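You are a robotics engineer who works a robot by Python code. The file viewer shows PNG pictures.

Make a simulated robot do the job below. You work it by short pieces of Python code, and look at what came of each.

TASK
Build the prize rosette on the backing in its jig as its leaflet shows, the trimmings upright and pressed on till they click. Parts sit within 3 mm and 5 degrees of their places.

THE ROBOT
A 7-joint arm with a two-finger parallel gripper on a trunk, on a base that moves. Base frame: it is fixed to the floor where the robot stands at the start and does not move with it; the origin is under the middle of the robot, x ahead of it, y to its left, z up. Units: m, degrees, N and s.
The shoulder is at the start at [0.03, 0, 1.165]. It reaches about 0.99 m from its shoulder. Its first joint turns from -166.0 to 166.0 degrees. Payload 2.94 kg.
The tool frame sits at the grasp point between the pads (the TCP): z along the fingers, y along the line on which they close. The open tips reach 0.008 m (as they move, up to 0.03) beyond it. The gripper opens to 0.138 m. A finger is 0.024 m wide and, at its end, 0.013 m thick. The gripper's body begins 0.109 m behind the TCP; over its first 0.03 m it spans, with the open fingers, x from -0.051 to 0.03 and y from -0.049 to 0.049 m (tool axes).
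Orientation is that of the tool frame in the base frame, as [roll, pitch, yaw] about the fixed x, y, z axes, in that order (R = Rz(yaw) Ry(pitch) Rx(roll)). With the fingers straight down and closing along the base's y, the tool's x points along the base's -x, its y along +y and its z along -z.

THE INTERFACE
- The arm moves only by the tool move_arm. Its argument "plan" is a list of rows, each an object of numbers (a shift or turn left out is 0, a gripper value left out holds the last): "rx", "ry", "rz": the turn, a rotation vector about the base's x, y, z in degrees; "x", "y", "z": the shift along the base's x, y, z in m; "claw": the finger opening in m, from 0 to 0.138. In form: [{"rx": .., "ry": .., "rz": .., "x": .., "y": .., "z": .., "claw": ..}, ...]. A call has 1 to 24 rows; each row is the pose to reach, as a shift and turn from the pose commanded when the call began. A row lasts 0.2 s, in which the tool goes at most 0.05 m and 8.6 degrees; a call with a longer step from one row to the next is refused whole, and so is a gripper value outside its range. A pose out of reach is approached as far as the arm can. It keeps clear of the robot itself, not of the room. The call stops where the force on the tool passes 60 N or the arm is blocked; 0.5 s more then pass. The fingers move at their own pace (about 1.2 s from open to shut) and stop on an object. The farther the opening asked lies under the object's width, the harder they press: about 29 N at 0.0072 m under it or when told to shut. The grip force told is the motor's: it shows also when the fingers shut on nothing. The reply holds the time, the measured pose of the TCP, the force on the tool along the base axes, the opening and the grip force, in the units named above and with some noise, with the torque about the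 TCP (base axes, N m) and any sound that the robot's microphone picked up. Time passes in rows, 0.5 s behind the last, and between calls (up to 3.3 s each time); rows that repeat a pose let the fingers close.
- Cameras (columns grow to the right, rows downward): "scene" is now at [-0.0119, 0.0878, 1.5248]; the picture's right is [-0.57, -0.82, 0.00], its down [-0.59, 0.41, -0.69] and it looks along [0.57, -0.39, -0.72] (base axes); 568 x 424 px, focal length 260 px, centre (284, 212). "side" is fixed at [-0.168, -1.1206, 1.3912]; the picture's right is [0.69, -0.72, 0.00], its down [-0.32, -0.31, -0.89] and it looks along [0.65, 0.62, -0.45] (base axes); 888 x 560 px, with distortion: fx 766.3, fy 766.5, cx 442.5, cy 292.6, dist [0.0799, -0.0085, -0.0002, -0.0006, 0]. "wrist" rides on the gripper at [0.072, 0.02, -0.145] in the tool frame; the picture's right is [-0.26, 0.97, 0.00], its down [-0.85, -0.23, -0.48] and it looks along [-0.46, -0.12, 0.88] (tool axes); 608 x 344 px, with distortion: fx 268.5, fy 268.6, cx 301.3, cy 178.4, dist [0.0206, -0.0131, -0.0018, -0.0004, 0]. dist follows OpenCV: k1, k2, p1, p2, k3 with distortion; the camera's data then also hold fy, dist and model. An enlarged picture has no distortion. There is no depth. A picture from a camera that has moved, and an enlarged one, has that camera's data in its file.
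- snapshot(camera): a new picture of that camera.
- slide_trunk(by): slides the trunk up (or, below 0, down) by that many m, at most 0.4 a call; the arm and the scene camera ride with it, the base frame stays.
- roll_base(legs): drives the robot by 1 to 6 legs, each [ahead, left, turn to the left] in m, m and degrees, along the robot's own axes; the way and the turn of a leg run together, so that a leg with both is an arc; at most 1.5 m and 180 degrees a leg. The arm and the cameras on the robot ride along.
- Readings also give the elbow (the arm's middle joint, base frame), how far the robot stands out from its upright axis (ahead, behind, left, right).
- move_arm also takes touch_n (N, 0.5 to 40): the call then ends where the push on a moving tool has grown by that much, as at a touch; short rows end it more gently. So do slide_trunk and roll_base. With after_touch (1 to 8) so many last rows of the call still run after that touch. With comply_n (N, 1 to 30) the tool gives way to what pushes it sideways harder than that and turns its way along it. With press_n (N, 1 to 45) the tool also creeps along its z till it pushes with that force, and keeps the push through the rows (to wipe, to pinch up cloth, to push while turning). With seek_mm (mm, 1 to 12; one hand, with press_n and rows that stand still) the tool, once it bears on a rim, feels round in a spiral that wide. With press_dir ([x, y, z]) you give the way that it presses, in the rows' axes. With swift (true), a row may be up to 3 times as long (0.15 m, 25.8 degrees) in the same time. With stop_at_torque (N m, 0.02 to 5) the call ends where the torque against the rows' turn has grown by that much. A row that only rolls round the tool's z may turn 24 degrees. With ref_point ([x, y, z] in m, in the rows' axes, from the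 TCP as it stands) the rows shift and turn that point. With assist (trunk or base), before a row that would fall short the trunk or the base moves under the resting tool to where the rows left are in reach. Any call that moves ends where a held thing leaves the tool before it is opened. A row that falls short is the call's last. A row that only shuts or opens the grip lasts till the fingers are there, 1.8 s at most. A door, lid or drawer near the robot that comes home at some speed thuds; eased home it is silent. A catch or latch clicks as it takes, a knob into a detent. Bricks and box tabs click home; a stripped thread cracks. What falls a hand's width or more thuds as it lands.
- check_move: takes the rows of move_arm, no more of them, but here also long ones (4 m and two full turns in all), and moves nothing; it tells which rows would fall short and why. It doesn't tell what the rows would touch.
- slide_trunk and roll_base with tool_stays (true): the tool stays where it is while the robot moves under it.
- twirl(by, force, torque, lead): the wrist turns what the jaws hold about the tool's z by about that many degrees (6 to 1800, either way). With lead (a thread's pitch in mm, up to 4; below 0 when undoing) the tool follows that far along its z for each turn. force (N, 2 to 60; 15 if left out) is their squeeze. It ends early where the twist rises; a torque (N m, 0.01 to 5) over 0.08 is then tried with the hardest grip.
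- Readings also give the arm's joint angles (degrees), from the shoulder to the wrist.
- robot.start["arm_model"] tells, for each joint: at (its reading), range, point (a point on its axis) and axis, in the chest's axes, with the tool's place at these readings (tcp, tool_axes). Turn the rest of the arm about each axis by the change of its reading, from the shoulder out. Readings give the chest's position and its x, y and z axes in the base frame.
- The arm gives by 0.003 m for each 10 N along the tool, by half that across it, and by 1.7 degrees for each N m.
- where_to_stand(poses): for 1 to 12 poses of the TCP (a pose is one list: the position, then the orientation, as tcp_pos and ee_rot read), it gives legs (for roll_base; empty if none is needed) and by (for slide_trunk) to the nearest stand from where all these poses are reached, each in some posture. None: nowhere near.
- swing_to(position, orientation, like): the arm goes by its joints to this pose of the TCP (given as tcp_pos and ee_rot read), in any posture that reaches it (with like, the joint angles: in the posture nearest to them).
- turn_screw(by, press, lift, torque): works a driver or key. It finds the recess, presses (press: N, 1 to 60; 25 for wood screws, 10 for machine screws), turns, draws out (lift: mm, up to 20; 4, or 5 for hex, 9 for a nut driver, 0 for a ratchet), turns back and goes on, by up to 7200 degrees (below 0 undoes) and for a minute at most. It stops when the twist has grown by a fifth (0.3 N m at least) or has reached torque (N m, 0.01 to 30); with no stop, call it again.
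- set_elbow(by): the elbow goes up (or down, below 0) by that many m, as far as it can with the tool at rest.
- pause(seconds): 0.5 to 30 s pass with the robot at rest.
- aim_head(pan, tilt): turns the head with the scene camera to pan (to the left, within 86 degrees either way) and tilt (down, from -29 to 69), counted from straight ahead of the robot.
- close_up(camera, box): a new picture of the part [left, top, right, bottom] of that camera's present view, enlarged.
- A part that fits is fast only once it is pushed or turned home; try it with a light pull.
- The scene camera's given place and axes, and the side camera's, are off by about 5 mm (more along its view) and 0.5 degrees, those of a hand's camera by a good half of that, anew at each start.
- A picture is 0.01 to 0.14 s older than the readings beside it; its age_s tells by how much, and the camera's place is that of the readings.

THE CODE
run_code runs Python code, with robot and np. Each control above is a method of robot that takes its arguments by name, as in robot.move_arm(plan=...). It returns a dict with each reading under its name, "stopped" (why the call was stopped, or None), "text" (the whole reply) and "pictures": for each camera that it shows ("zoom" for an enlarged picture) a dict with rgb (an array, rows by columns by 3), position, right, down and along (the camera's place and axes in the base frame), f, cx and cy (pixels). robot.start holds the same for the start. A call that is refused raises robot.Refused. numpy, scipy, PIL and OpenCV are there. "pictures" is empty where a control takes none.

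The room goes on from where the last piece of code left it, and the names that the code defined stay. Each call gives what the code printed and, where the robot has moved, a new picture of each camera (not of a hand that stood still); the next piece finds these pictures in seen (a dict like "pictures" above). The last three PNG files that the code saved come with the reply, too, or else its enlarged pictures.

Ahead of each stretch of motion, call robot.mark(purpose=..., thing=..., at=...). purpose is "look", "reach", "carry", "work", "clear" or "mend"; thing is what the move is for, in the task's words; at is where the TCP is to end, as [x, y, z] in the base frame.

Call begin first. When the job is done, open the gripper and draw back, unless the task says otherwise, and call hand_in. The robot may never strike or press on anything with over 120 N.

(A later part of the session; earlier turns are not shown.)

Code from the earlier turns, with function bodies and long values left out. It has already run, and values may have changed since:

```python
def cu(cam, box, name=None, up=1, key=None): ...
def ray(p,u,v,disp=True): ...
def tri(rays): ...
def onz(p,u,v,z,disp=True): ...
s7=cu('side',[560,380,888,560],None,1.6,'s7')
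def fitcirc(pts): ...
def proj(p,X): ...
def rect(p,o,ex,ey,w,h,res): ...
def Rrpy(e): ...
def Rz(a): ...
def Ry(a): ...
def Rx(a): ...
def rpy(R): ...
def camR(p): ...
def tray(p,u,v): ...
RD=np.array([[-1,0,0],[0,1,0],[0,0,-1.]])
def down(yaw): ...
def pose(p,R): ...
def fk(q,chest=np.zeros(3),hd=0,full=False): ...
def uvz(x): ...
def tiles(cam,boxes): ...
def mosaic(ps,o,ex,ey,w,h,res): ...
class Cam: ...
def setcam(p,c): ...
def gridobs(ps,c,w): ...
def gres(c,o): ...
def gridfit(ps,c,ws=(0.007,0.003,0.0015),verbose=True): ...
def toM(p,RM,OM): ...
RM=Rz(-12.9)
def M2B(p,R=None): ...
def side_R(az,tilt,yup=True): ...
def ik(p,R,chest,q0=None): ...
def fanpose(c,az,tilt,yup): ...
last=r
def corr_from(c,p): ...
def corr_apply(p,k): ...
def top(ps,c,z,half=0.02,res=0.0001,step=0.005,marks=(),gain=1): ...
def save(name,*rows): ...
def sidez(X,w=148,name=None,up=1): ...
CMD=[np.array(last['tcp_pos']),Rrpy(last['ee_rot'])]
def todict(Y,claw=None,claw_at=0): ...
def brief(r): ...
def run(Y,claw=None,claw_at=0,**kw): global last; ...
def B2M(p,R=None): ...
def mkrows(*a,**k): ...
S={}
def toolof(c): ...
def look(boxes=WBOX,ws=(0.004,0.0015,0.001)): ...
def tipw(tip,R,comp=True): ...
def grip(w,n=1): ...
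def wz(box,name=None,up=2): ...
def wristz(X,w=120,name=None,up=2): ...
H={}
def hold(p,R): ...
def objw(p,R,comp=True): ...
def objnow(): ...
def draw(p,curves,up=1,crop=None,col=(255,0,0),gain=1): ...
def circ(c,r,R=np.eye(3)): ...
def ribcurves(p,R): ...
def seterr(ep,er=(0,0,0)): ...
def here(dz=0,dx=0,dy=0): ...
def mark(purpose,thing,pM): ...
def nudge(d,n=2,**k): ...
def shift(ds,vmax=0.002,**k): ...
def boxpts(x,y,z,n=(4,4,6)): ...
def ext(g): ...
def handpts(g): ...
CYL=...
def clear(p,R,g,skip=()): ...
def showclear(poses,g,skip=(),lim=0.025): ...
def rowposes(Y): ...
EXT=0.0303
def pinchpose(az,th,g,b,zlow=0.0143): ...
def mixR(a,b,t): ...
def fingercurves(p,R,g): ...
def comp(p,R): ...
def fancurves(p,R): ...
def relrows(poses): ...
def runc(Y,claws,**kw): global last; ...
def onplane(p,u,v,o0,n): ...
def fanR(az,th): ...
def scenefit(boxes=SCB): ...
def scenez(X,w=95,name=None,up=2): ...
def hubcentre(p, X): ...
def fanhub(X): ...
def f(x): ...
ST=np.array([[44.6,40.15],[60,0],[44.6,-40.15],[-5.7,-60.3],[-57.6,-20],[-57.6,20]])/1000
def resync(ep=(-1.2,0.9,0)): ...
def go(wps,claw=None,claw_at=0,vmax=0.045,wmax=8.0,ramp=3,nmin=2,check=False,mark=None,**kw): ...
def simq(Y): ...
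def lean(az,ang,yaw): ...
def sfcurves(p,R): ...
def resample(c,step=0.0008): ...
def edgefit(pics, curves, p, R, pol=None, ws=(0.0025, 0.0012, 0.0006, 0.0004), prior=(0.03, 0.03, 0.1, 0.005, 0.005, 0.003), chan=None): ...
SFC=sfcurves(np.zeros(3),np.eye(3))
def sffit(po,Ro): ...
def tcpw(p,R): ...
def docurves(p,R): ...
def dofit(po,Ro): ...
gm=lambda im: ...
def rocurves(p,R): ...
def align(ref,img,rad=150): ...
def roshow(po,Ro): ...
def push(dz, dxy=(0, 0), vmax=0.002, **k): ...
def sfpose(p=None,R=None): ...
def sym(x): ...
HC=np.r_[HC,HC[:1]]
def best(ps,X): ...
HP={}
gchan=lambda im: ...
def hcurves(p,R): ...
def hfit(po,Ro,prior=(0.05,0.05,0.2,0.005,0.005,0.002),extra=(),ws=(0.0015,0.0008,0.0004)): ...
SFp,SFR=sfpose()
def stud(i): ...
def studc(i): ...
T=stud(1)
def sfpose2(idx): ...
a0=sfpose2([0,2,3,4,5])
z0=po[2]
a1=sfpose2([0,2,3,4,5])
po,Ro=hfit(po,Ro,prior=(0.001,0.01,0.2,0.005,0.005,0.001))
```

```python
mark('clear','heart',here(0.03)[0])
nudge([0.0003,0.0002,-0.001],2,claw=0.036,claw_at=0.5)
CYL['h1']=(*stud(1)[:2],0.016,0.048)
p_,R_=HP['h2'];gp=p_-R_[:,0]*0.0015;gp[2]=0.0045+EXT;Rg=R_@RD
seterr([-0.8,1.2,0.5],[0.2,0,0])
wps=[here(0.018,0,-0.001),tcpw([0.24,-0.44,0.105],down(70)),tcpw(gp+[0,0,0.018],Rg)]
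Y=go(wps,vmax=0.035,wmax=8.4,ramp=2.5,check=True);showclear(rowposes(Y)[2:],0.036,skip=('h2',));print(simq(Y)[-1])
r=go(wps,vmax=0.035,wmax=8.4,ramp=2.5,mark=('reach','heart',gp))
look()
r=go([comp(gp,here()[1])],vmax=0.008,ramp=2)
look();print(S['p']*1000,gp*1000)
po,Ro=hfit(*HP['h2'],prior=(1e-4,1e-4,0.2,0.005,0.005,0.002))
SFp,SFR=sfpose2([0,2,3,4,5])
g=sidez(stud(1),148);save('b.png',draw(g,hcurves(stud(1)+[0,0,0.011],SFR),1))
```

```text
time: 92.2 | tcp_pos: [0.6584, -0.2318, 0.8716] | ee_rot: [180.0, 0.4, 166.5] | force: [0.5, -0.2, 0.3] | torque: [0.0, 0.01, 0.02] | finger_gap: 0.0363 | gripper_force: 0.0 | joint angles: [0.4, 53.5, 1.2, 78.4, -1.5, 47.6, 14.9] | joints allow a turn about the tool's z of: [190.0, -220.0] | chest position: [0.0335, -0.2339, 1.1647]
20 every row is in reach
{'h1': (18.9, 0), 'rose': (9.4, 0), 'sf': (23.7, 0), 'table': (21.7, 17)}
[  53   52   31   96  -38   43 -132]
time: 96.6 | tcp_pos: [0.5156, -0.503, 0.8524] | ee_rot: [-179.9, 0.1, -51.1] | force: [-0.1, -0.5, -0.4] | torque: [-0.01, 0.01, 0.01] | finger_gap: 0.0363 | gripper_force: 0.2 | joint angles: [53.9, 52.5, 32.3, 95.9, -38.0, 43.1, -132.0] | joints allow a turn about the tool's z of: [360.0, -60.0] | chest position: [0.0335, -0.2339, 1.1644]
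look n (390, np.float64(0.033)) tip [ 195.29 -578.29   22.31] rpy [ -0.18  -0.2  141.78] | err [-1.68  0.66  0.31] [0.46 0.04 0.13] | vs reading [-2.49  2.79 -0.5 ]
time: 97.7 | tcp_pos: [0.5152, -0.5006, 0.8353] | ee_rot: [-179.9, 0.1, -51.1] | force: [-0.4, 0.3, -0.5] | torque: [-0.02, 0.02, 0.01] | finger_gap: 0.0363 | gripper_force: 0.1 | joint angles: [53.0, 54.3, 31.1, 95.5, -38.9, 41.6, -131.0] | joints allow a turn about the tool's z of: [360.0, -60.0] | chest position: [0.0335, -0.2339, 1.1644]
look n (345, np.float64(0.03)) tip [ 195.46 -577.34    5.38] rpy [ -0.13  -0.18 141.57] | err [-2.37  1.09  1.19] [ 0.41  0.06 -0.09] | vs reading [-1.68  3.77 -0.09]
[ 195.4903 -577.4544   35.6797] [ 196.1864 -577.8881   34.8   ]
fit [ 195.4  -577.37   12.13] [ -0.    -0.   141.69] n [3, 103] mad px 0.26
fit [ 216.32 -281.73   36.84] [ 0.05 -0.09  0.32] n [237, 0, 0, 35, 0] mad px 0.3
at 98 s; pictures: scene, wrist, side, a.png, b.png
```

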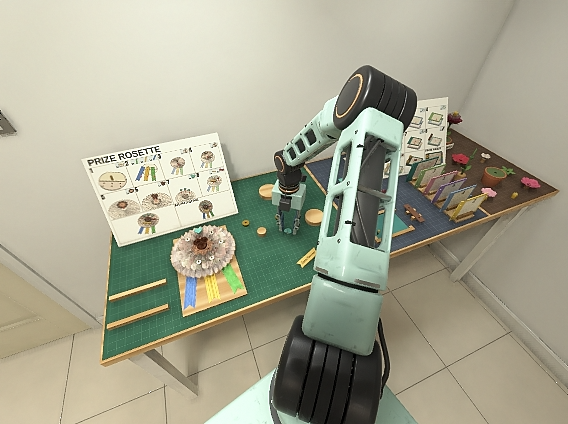

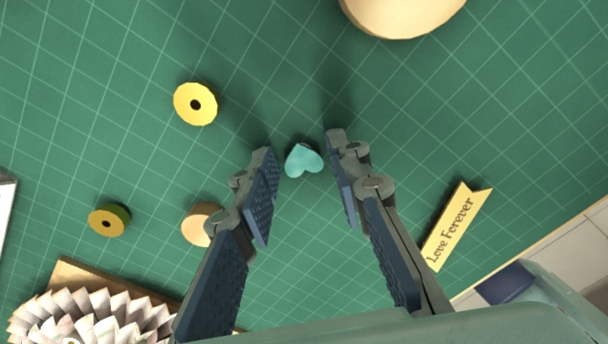

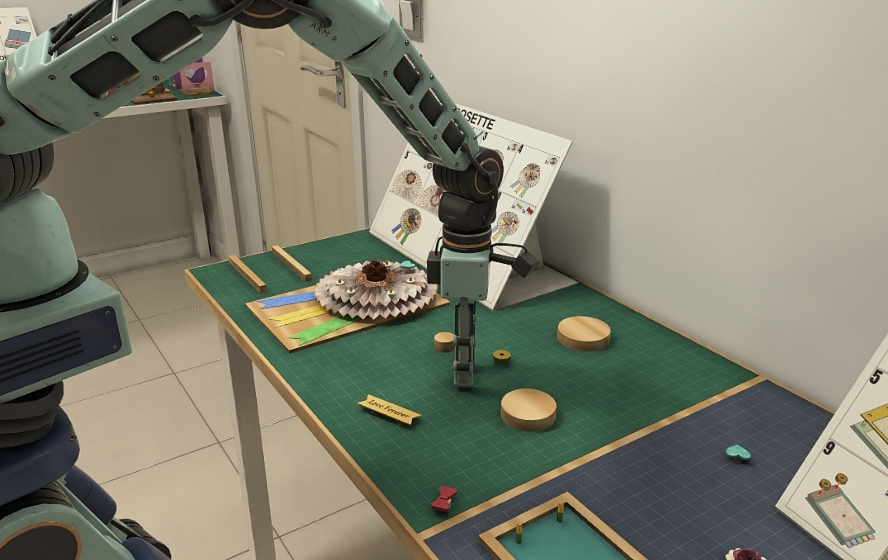

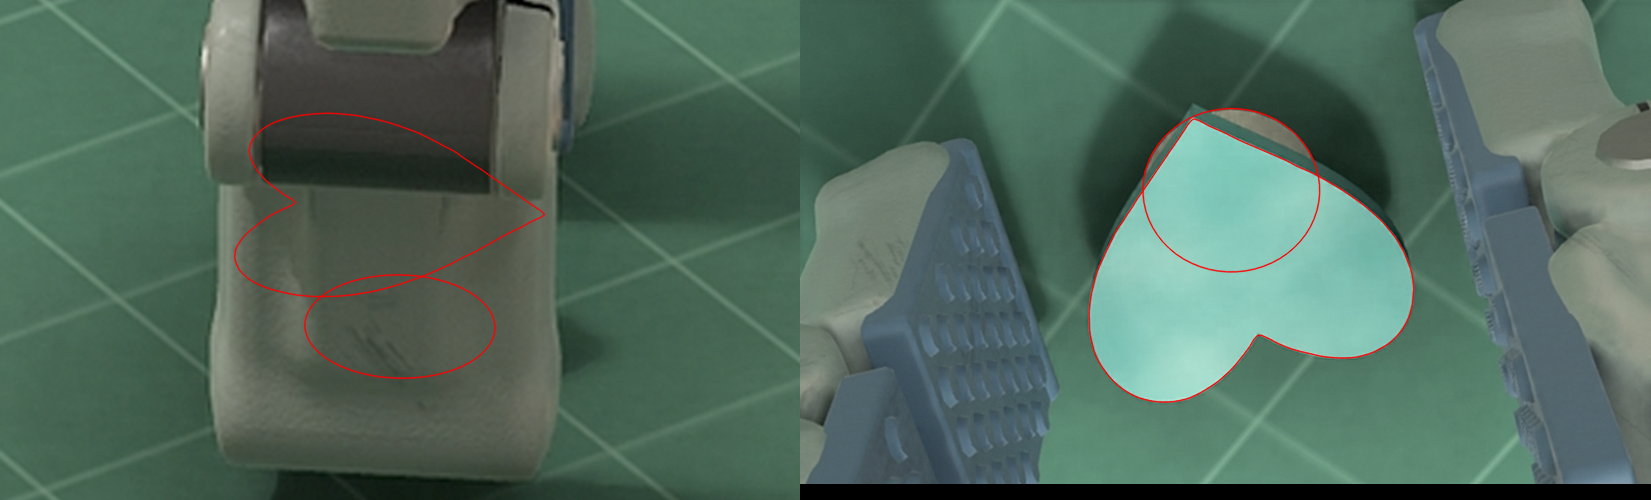

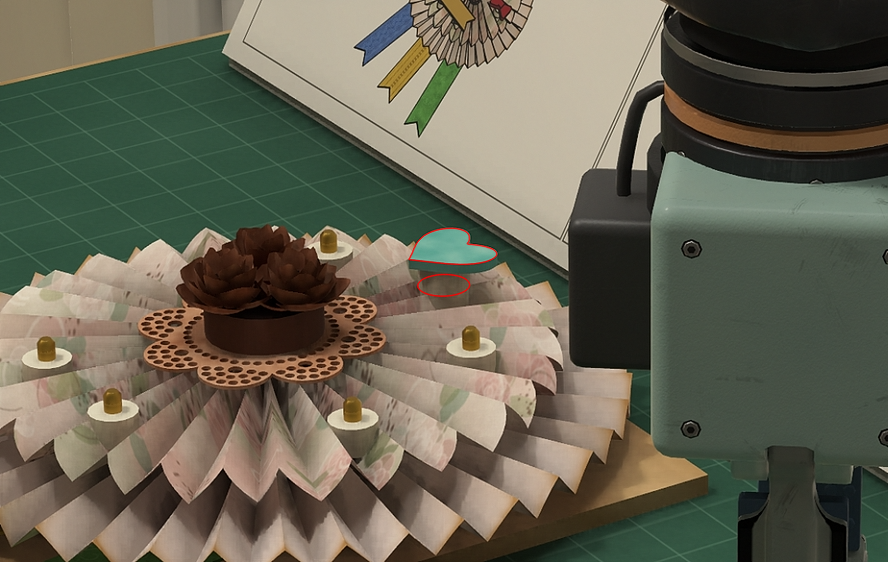

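```python
nudge([0.0006,-0.0005,-0.0008],2,claw=0.020)
look()
def hfitw(po,Ro):
    f1=wristz(po,102)
    return edgefit([f1],[HC],po,Ro,ws=(0.0015,0.0008,0.0004),prior=(1e-5,1e-5,0.2,0.005,0.005,0.00002),chan=lambda im:(im[...,1]*2-im[...,0])/100)
po,Ro=hfitw(*HP['h2'])
assert last['gripper_force']>10
hold(po,Ro);print(H['p']*1000)
T=stud(0);print(T)
seterr([0.6,0.3,1.2],[-0.22,-0.3,-0.25])
wps=[objw(po+[0.001,0.003,0.02],Rz(138)),objw([0.235,-0.42,0.092],Rz(72)),objw(T+[-0.002,-0.02,0.052],Rz(6)),objw(T+[0,0,0.0205],np.eye(3))]
Y=go(wps,vmax=0.035,wmax=8.4,ramp=2.5,check=True);showclear([(p-[0,0,0.005],R) for p,R in rowposes(Y)[2:-3]],0.027,skip=('h2',));showclear([(p-[0,0,0.005],R) for p,R in rowposes(Y)[2:-3]],0.001,skip=('h2',))
r=go(wps,vmax=0.035,wmax=8.4,ramp=2.5,mark=('carry','heart',objw(T+[0,0,0.011],np.eye(3))[0]))
look();po,Ro=objnow();print(po*1000,rpy(Ro))
SFp,SFR=sfpose2([2,3,4,5]);T=stud(0)
hfit(po,Ro,prior=(0.001,0.01,0.2,0.005,0.005,0.0003),extra=studc(0));print((po-T)*1000)
```

```text
time: 98.2 | tcp_pos: [0.5182, -0.5017, 0.8339] | ee_rot: [-179.9, 0.2, -51.1] | force: [0.5, 0.5, -0.7] | torque: [0.04, 0.01, 0.02] | finger_gap: 0.027 | gripper_force: 14.8 | joint angles: [52.9, 54.5, 31.0, 95.2, -38.9, 41.6, -131.1] | joints allow a turn about the tool's z of: [360.0, -60.0] | chest position: [0.0336, -0.2339, 1.1644]
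look n (337, np.float64(0.031)) tip [ 196.5  -577.74    4.26] rpy [ -0.12  -0.2  141.57] | err [-1.92  1.19  0.87] [ 0.42  0.08 -0.08] | vs reading [-1.86  3.87  0.18]
fit [ 195.22 -576.53   11.  ] [ -0.     0.   141.91] n [99] mad px 0.42
[-1.7807 -0.1671 23.563 ]
[ 0.2607 -0.2413  0.0369]
20 every row is in reach
{'rose': (9.8, 14)}
{'rose': (10.6, 14)}
time: 102.6 | tcp_pos: [0.652, -0.1856, 0.8801] | ee_rot: [179.9, 0.0, 167.1] | force: [0.2, -0.1, -0.2] | torque: [0.02, 0.04, -0.03] | finger_gap: 0.027 | gripper_force: 17.5 | joint angles: [-3.5, 52.0, 1.8, 79.8, -1.8, 48.1, 18.7] | joints allow a turn about the tool's z of: [190.0, -220.0] | chest position: [0.0337, -0.234, 1.1644]
look n (325, np.float64(0.039)) tip [ 258.86 -240.07   50.25] rpy [ 0.11 -0.15  0.12] | err [0.55 1.27 0.75] [ 0.01 -0.25  0.21] | vs reading [-0.87 -0.79  0.47]
[ 260.6202 -240.2502   56.9897] [0.2318 0.0542 0.4582]
fit [ 216.07 -282.02   37.07] [ 0.03 -0.09  0.35] n [188, 133, 0, 29, 0] mad px 0.32
fit [ 260.23 -240.02   57.59] [ 0.23 -0.24 -0.03] n [28, 91] mad px 0.37
[ 0.1962  1.35   19.8275]
at 103 s; pictures: scene, wrist, side, a.png
```

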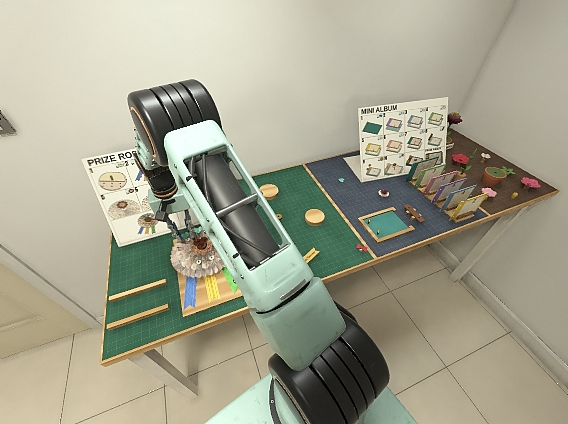

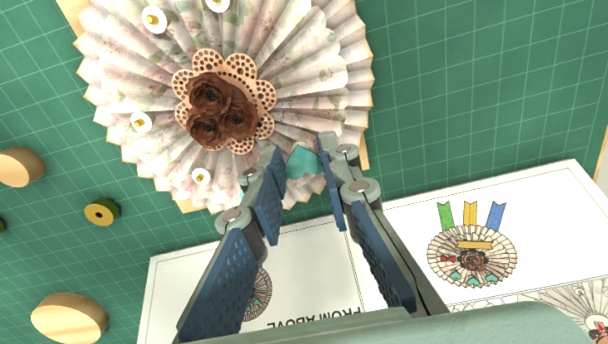

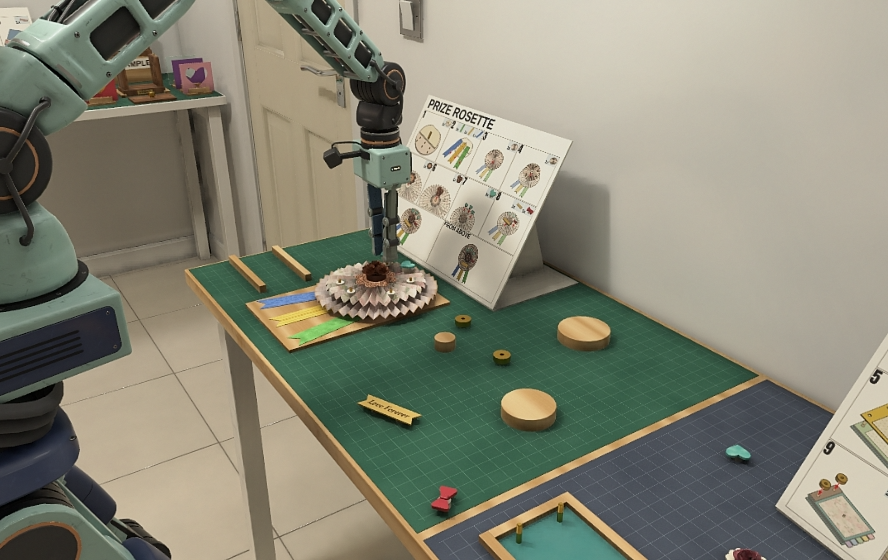

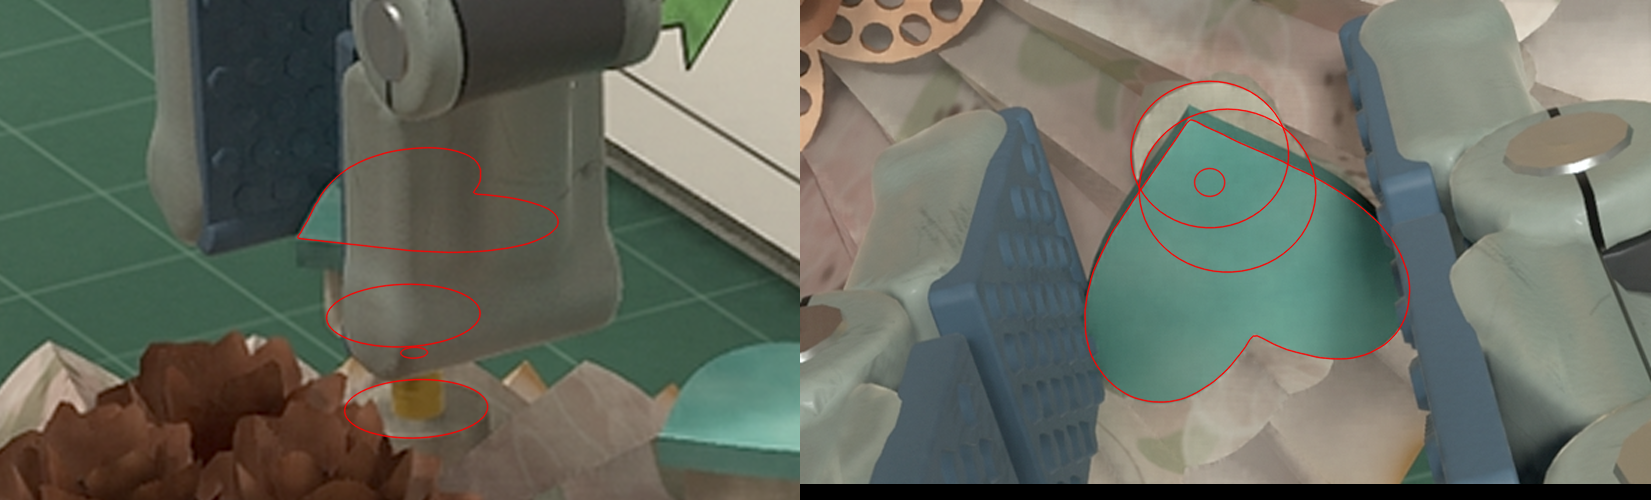

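```python
mark('work','heart',objw(T+[0,0,0.011],np.eye(3))[0])
po,Ro=push(-0.0118,(0.0002,-0.0011),vmax=0.002,touch_n=8)
a0=sfpose2([2,3,4,5]);z0=po[2]
hfit(po,Ro,prior=(0.001,0.01,0.2,0.005,0.005,0.001),extra=studc(0));print((po-T)*1000)
```

```text
time: 104.2 | tcp_pos: [0.6521, -0.1876, 0.8702] | ee_rot: [179.8, 0.2, 166.7] | force: [0.3, 0.4, 4.4] | torque: [0.03, -0.01, 0.02] | finger_gap: 0.027 | gripper_force: 17.5 | joint angles: [-3.4, 52.9, 1.7, 79.8, -1.7, 47.0, 18.9] | joints allow a turn about the tool's z of: [190.0, -220.0] | chest position: [0.0332, -0.2339, 1.1644] | heard: snap
look n (299, np.float64(0.034)) tip [ 259.13 -241.29   40.89] rpy [ 0.19 -0.26 -0.34] | err [0.56 1.11 3.19] [ 0.09 -0.36 -0.25] | vs reading [-0.04 -1.86 -0.11]
obj [ 260.88 -241.49   47.64] [ 0.31 -0.06 -0.  ]
fit [ 216.11 -282.02   37.3 ] [0.01 0.13 0.61] n [197, 100, 0, 53, 0] mad px 0.35
fit [ 260.57 -241.31   48.07] [ 0.3  -0.86 -0.28] n [27, 92] mad px 0.37
[ 0.4546  0.1101 10.4743]
at 104 s; pictures: scene, wrist, side, a.png
```

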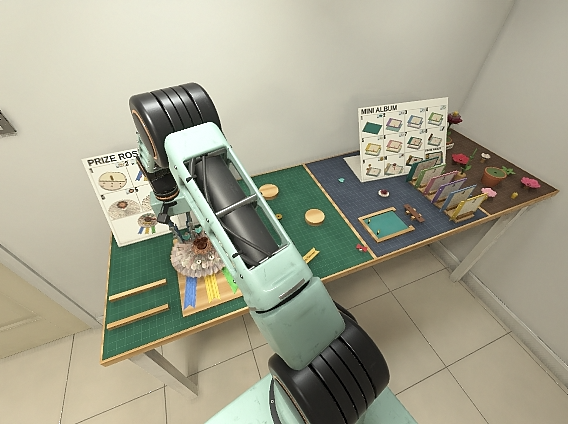

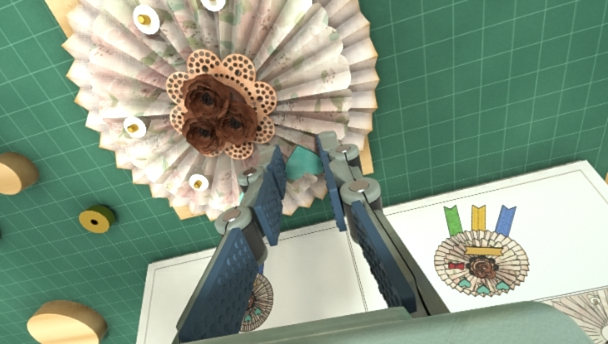

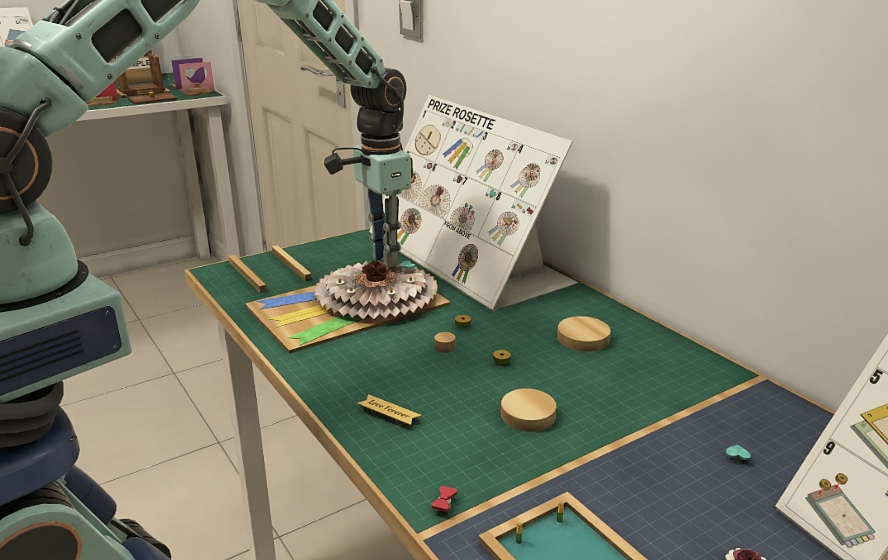

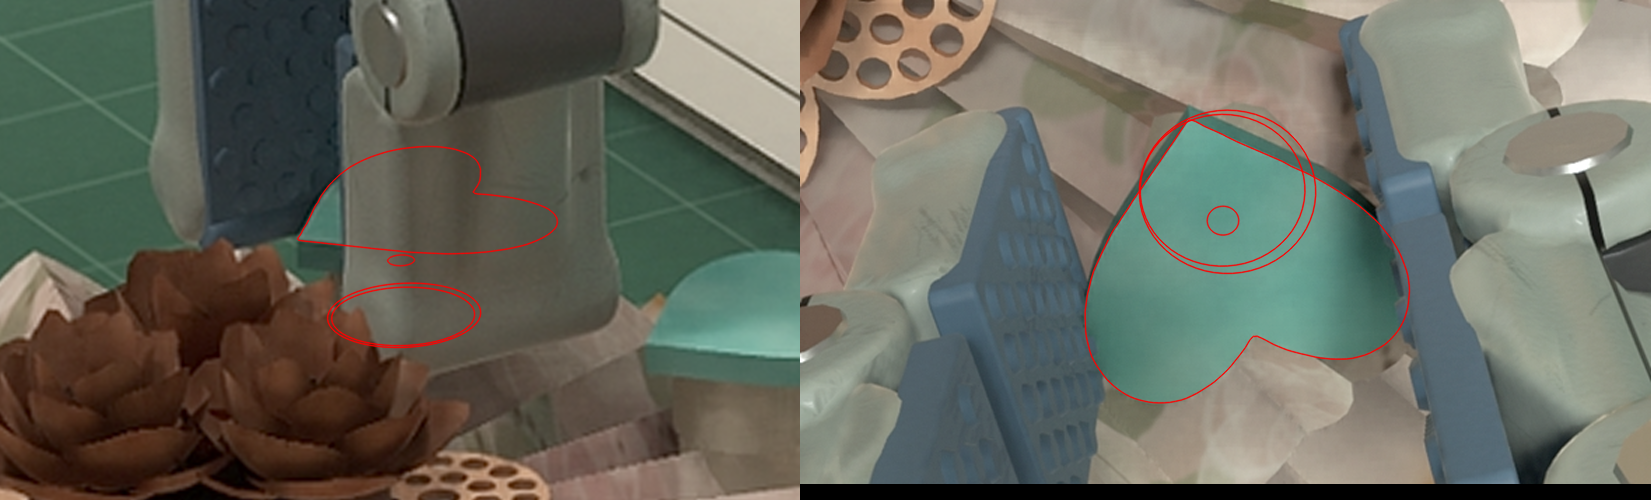

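```python
po,Ro=push(0.0043,vmax=0.003);a1=sfpose2([2,3,4,5])
print('heart rose',(po[2]-z0)*1000,'stud rose',((a1[0]+a1[1]@[*ST[0],0])-(a0[0]+a0[1]@[*ST[0],0]))*1000)
print('leaflet2 corner',onz(s7,941,612,0),onz(s7,1285,899,0),'flower',onz(s7,820,850,0.012),'frame',onz(s7,35,551,0.012))
print(B2M(last['chest position']))
scenefit([[280,215,376,287],[232,160,328,232],[100,295,196,367]])
o=setcam(cu('scene',[325,85,465,190],'a.png',2),S['sc'])
```

```text
time: 105.2 | tcp_pos: [0.6501, -0.1875, 0.8701] | ee_rot: [179.8, 0.2, 166.7] | force: [-0.1, 0.3, -1.3] | torque: [0.06, -0.1, -0.02] | finger_gap: 0.027 | gripper_force: 17.1 | joint angles: [-3.4, 52.7, 1.7, 80.1, -1.7, 47.0, 18.9] | joints allow a turn about the tool's z of: [190.0, -220.0] | chest position: [0.0337, -0.2339, 1.1643]
look n (299, np.float64(0.035)) tip [ 258.45 -241.85   41.86] rpy [ 0.18 -0.23 -0.31] | err [-0.11  0.56 -0.13] [ 0.08 -0.34 -0.23] | vs reading [-0.34 -1.86 -0.25]
obj [ 260.2  -242.04   48.61] [ 0.3  -0.04  0.02]
fit [ 215.48 -282.56   37.83] [ 0.05 -0.31  0.63] n [199, 106, 0, 55, 0] mad px 0.37
heart rose 0.9701660451602936 stud rose [-0.6445 -0.5314  0.9032]
leaflet2 corner [ 0.3355 -0.9763  0.    ] [ 0.3188 -1.0781  0.    ] flower [ 0.2316 -1.0173  0.012 ] frame [ 0.1506 -0.8442  0.012 ]
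[-0.3312 -0.4252  0.365 ]
gridfit n 664 mad mm 0.015 dC [-0.0023 -0.0417 -0.1443] dR [ 0.0065 -0.0006 -0.0002]
at 105 s; pictures: scene, wrist, side, a.png
```

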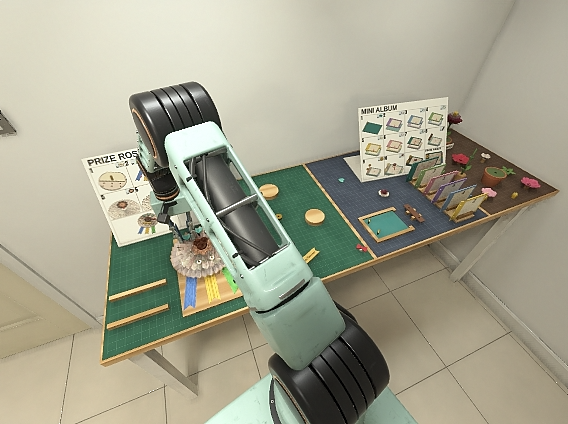

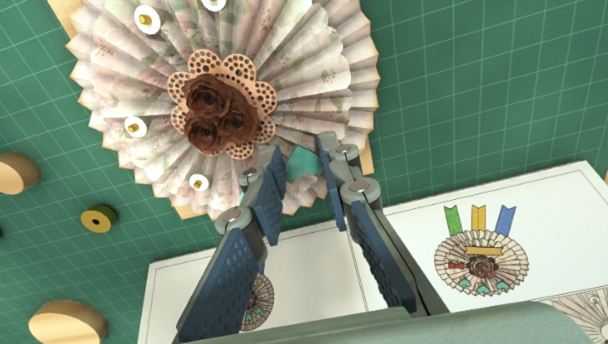

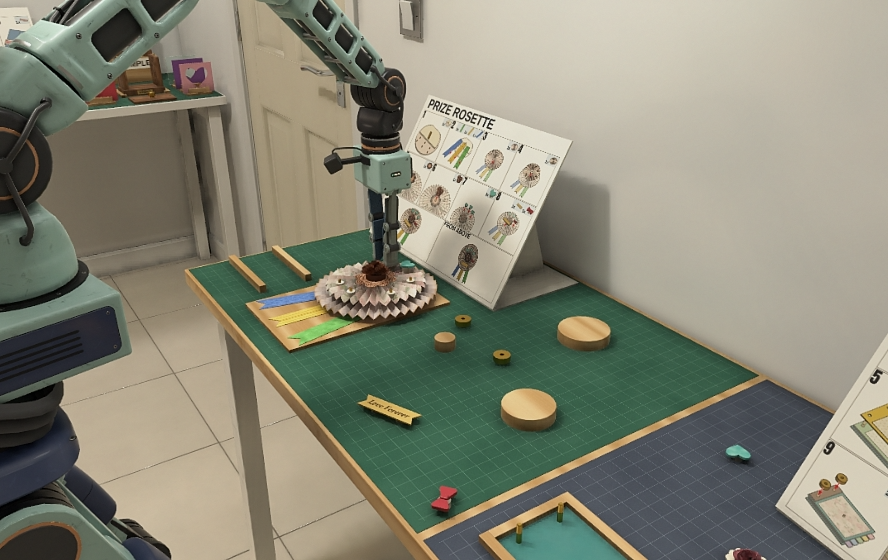

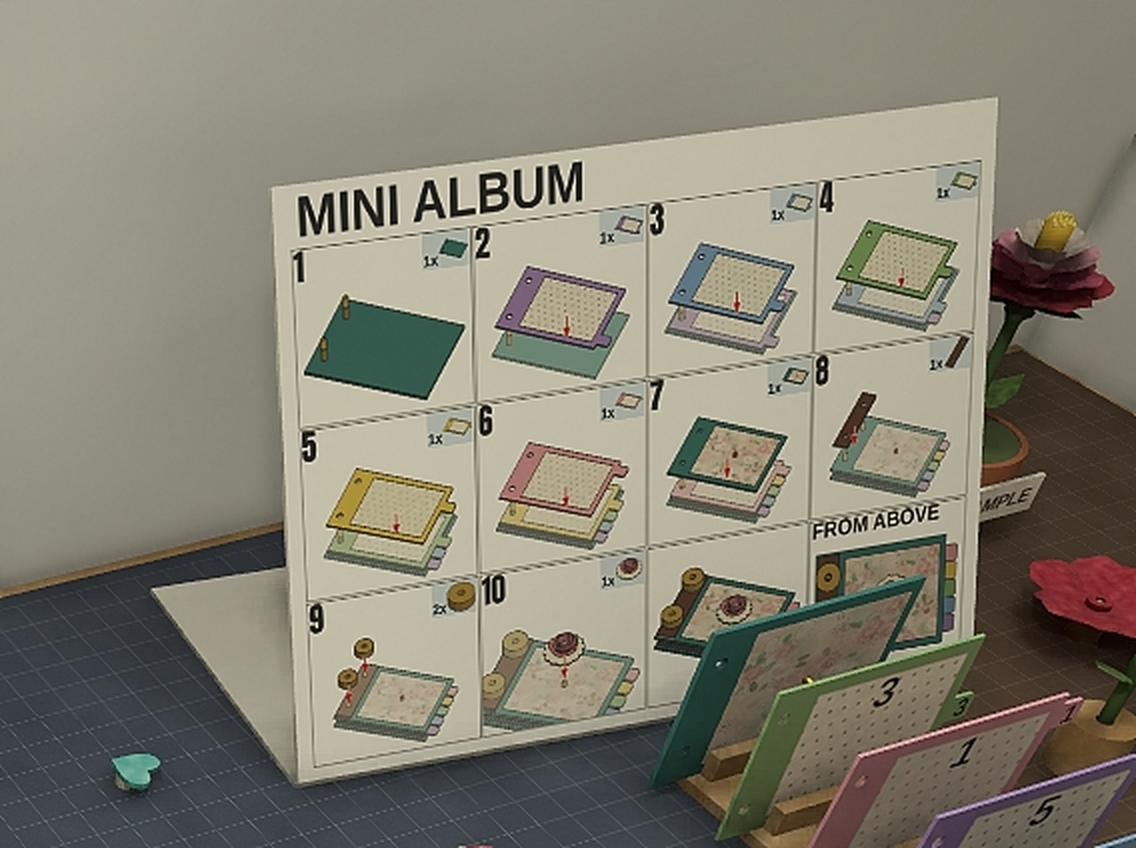

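```python
mark('clear','heart',here(0.05)[0])
Y=np.zeros((3,6));Y[:,:3]=RM@np.array([0.0014,0.0007,-0.0013]);runc(Y,[None,None,0.032])
r=go([here(0.022),here(0.052,0,-0.012)],vmax=0.02,ramp=2)
look();ep0=S['ep'].copy();eR0=S['eR'].copy()
d=RM@np.array([0.016,-0.307,0]);hd=np.degrees(np.arctan2(last['chest axes'][0][1],last['chest axes'][0][0]));dl=Rz(-hd)@d
robot.mark(purpose='reach',thing='heart',at=[round(float(a),4) for a in M2B(HP['h3'][0]+[0,0,0.024])])
r=robot.roll_base(legs=[[float(dl[0]),float(dl[1]),0]]);last=r;print(r['text'])
look();resync(ep0*1000);CMD[1]=RM@eR0.T@S['R'];print(B2M(last['chest position']))
p_,R_=HP['h3'];gp=p_-R_[:,0]*0.0015;gp[2]=0.0045+EXT;Rg=R_@RD
seterr([-1,0,0.5],[0,0,0])
wps=[tcpw([0.325,-0.76,0.10],down(-85)),tcpw(gp+[0,0,0.018],Rg)]
Y=go(wps,vmax=0.035,wmax=8.4,ramp=2.5,check=True);print(simq(Y)[-1])
go(wps+[tcpw(gp,Rg),tcpw([0.28,-0.6,0.11],down(-70)),tcpw([0.259,-0.322,0.1],down(0)),tcpw([0.259,-0.322,0.068],down(0))],check=True)
SFp,SFR=sfpose2([2,3,4,5])
g=sidez(SFp,148);save('b.png',draw(g,hcurves(stud(0)+[0,0,0.011],SFR),1))
```

```text
time: 106.1 | tcp_pos: [0.6522, -0.1871, 0.8703] | ee_rot: [179.8, 0.1, 166.6] | force: [0.1, 0.0, -0.5] | mean force: [-0.01, -0.04, -0.31] | torque: [-0.01, 0.03, -0.05] | finger_gap: 0.0323 | gripper_force: 0.0 | joint angles: [-3.4, 53.0, 1.7, 79.4, -1.6, 47.4, 18.9] | joints allow a turn about the tool's z of: [190.0, -220.0] | chest position: [0.0335, -0.2339, 1.1644]
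time: 107.5 | tcp_pos: [0.6491, -0.1986, 0.9247] | ee_rot: [179.7, 0.3, 166.8] | force: [-0.1, 0.2, -0.3] | torque: [0.01, 0.01, 0.0] | finger_gap: 0.0323 | gripper_force: 0.3 | joint angles: [-2.3, 47.4, 1.8, 80.5, -1.4, 51.9, 17.7] | joints allow a turn about the tool's z of: [190.0, -220.0] | chest position: [0.0335, -0.2339, 1.1644]
look n (525, np.float64(0.049)) tip [ 259.68 -252.92   94.22] rpy [ 0.23 -0.17 -0.35] | err [-0.24  0.76  1.53] [ 0.12 -0.27 -0.26] | vs reading [ 0.09 -1.2   0.62]
time: 110.9
tcp_pos: [0.5969, -0.5057, 0.9242]
ee_rot: [179.7, 0.2, 166.9]
force: [-0.4, -0.2, -0.6]
torque: [-0.02, 0.01, 0.0]
finger_gap: 0.0323
gripper_force: 0.2
joint angles: [-2.3, 47.5, 1.8, 80.3, -1.4, 52.1, 17.7]
elbow: [0.3012, -0.5286, 1.3841]
trunk travel left (down, up): [-0.385, 0.068]
robot x, y, heading: [-0.0204, -0.5438, 0.5]
stands out: [0.669, 0.283, 0.283, 0.283]
chest position: [-0.0185, -0.5427, 1.1649]
chest axes: [[1.0, 0.0045, 0.0], [-0.0045, 1.0, -0.0002], [0.0, 0.0002, 1.0]]
head pan, tilt: [-34.7, 46.1]
look n (423, np.float64(0.037)) tip [ 276.28 -563.68   94.24] rpy [ 0.21 -0.17 -0.18] | err [  16.36 -309.99    1.55] [ 0.11 -0.27 -0.09] | vs reading [-1.47 -0.7   1.06]
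[-0.3132 -0.7379  0.3656]
19 every row is in reach
[ 17  73 -27  46  29  66 115]
39 every row is in reach
fit [ 217.38 -281.79   37.19] [ 0.33 -0.07  0.85] n [198, 0, 24, 0, 0] mad px 0.3
at 111 s; pictures: scene, wrist, side, b.png
```

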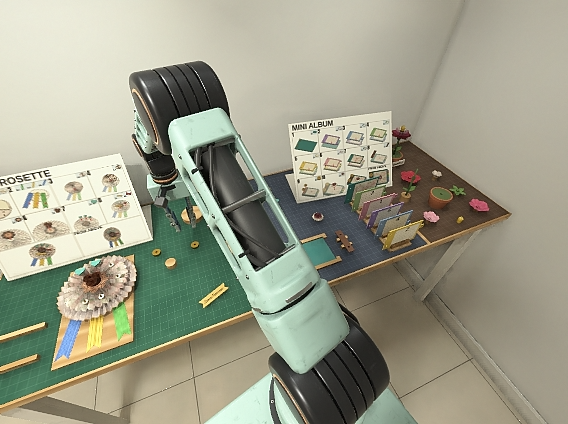

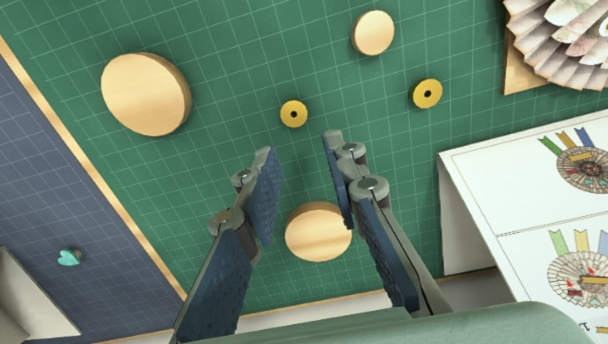

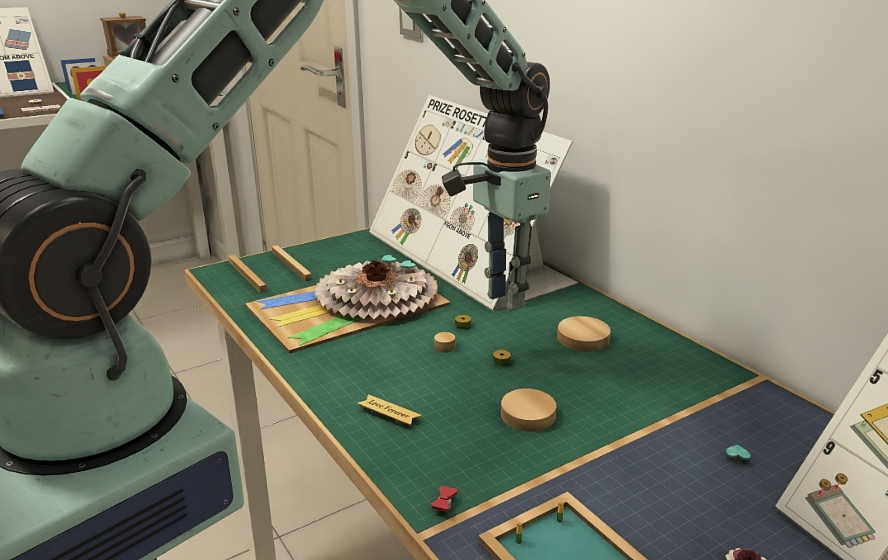

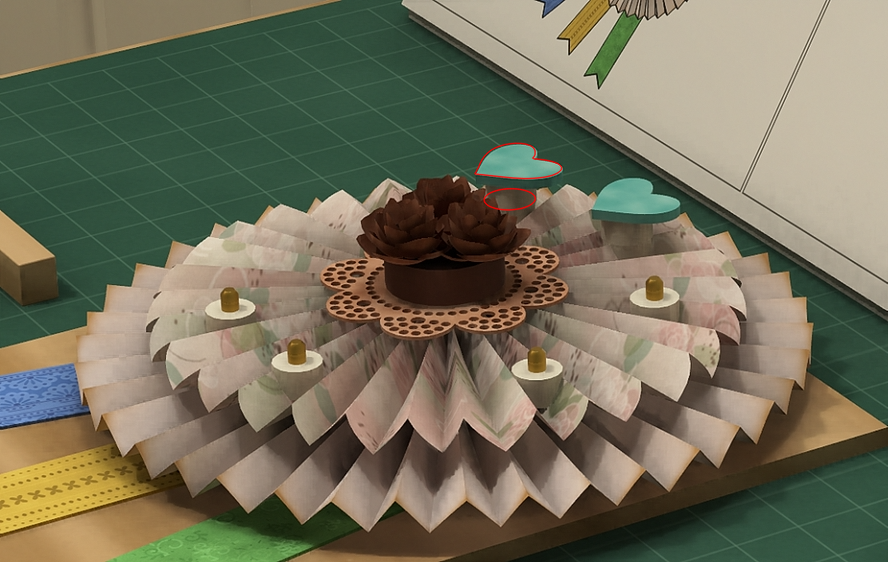

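```python
r=go(wps,vmax=0.035,wmax=8.4,ramp=2.5,claw=0.037,mark=('reach','heart',gp))
look();print(S['p']*1000,gp*1000)
po,Ro=hfit(*HP['h3'],prior=(1e-4,1e-4,0.2,0.005,0.005,0.002));print(HP['h3'][0]*1000)
```

```text
time: 115.1 | tcp_pos: [0.6185, -0.8535, 0.8533] | ee_rot: [179.9, 0.2, 27.0] | force: [0.0, 0.2, -0.7] | torque: [0.02, -0.04, -0.01] | finger_gap: 0.0372 | gripper_force: 0.0 | joint angles: [17.1, 73.6, -27.5, 44.8, 28.7, 66.5, 115.4] | joints allow a turn about the tool's z of: [60.0, -310.0] | chest position: [-0.0186, -0.5431, 1.1649]
look n (167, np.float64(0.015)) tip [ 372.7  -898.29   23.32] rpy [   0.09   -0.23 -140.09] | err [-1.31 -1.53  1.32] [-0.22  0.12 -0.25] | vs reading [-5.03  2.09 -0.79]
[ 372.7663 -898.1792   53.6241] [ 373.075  -896.6532   34.8   ]
fit [ 371.94 -897.63   10.98] [  -0.      0.   -139.91] n [100, 102] mad px 0.37
[ 371.9288 -897.6208   11.    ]
at 115 s; pictures: scene, wrist, side, a.png
```

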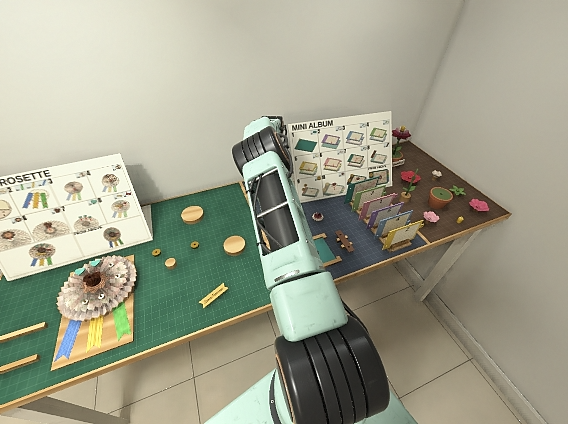

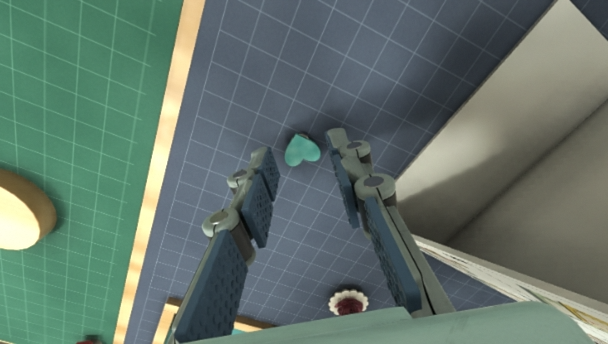

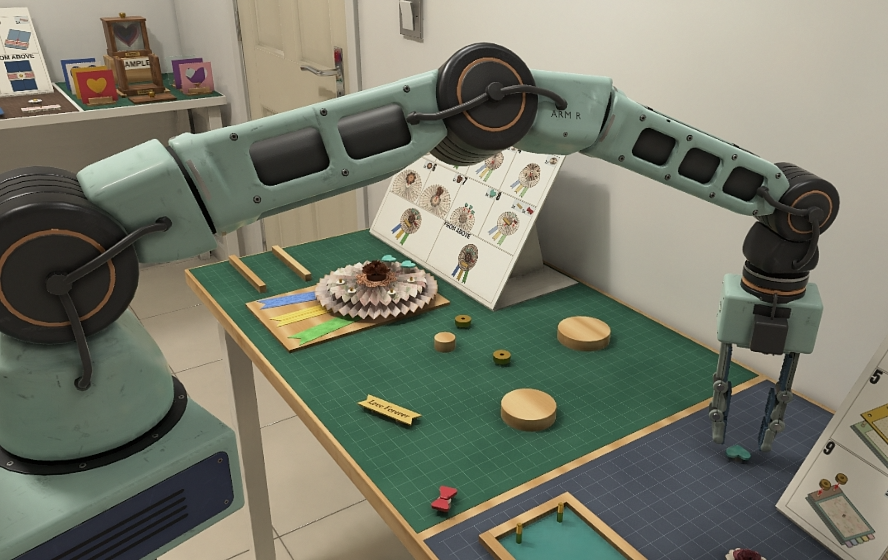

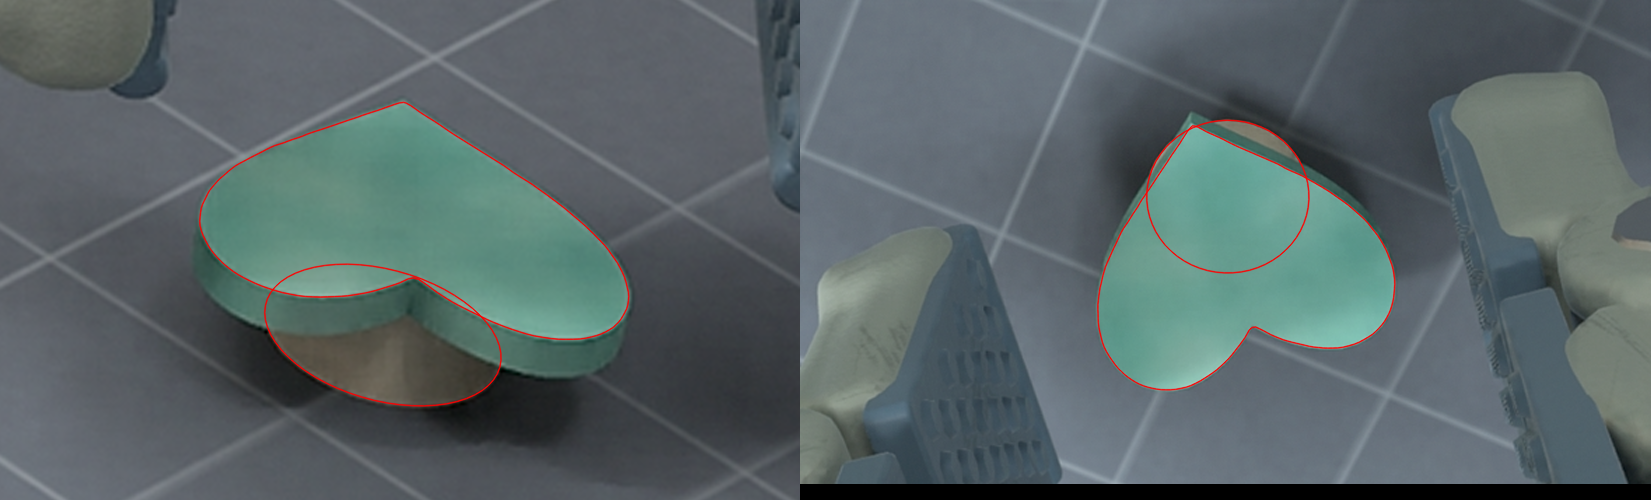

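```python
r=go([comp(gp,here()[1])],vmax=0.008,ramp=2)
look(ws=(0.006,0.0015,0.001));print(S['p']*1000,gp*1000)
assert np.linalg.norm(S['p']-gp)<0.002
grip(0.020)
look(ws=(0.006,0.0015,0.001));po,Ro=hfitw(*HP['h3'])
assert last['gripper_force']>10
hold(po,Ro);print(H['p']*1000)
T=stud(2);RT=Rz(0.6);CYL['h2']=(*stud(0)[:2],0.016,0.048)
seterr([0.5,-0.5,1.0],[-0.2,-0.1,0.1])
wps=[objw(po+[-0.002,0.003,0.02],Rz(-137)),objw([0.29,-0.62,0.082],Rz(-70)),objw(T+[-0.002,-0.022,0.04],Rz(-4)),objw(T+[0,0,0.0205],RT)]
Y=go(wps,vmax=0.04,wmax=8.4,ramp=2.5,check=True);showclear([(p-[0,0,0.005],R) for p,R in rowposes(Y)[2:-2]],0.027)
r=go(wps,vmax=0.04,wmax=8.4,ramp=2.5,mark=('carry','heart',objw(T+[0,0,0.011],RT)[0]))
look();po,Ro=objnow();print(po*1000,rpy(Ro))
SFp,SFR=sfpose2([2,3,4,5]);T=stud(2)
hfit(po,Ro,prior=(0.001,0.01,0.2,0.005,0.005,0.0003),extra=studc(2));print((po-T)*1000)
```

```text
time: 116.1 | tcp_pos: [0.6186, -0.8504, 0.8337] | ee_rot: [179.8, 0.2, 27.1] | force: [0.9, -0.5, -1.1] | torque: [0.01, -0.02, -0.04] | finger_gap: 0.0372 | gripper_force: 0.0 | joint angles: [17.0, 75.2, -27.2, 44.8, 28.9, 64.8, 115.4] | joints allow a turn about the tool's z of: [60.0, -310.0] | chest position: [-0.0185, -0.5431, 1.1649]
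look n (127, np.float64(0.014)) tip [ 372.26 -895.69    4.42] rpy [   0.16   -0.23 -139.99] | err [-2.09 -0.42  1.24] [-0.27  0.07 -0.15] | vs reading [-5.85  1.48 -0.16]
[ 372.294  -895.5453   34.7147] [ 373.075  -896.6532   34.8   ]
time: 117.2 | tcp_pos: [0.6185, -0.8504, 0.8336] | ee_rot: [179.8, 0.2, 27.1] | force: [-0.2, -0.3, 0.9] | mean force: [0.0, 0.31, 0.21] | torque: [0.02, -0.02, -0.01] | finger_gap: 0.0268 | gripper_force: 19.8 | joint angles: [17.0, 75.2, -27.2, 44.8, 28.9, 64.8, 115.4] | joints allow a turn about the tool's z of: [60.0, -310.0] | chest position: [-0.0186, -0.5431, 1.1649]
look n (126, np.float64(0.013)) tip [ 372.22 -895.71    4.27] rpy [   0.15   -0.21 -139.99] | err [-2.13 -0.45  1.1 ] [-0.25  0.06 -0.16] | vs reading [-5.91  1.52 -0.29]
fit [ 371.26 -896.52   11.  ] [   0.      0.   -140.79] n [98] mad px 0.67
[-1.2888  0.0246 23.5747]
20 every row is in reach
{'rose': (21.9, 15), 'sf': (20.9, 15)}
time: 121.6 | tcp_pos: [0.636, -0.2642, 0.8783] | ee_rot: [179.6, 0.3, 167.8] | force: [0.3, 0.2, 0.0] | torque: [0.0, -0.03, 0.01] | finger_gap: 0.0268 | gripper_force: 19.3 | joint angles: [-23.4, 69.0, 0.9, 44.9, -0.7, 65.5, 36.4] | joints allow a turn about the tool's z of: [150.0, -220.0] | chest position: [-0.0186, -0.543, 1.1649]
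look n (372, np.float64(0.039)) tip [ 261.97 -320.13   49.09] rpy [ 0.42 -0.36  0.73] | err [ 1.09  0.54 -0.7 ] [ 0.08 -0.24 -0.57] | vs reading [-0.04 -1.39 -1.11]
[ 263.2196 -320.1393   55.8195] [ 0.2753 -0.142  -0.0722]
fit [ 217.11 -282.17   37.36] [0.31 0.06 1.02] n [188, 72, 6, 0, 0] mad px 0.28
fit [ 263.15 -320.13   55.83] [ 0.27 -0.63  0.08] n [30, 92] mad px 0.35
[ 0.8049  1.3828 18.7315]
at 122 s; pictures: scene, wrist, side, a.png
```

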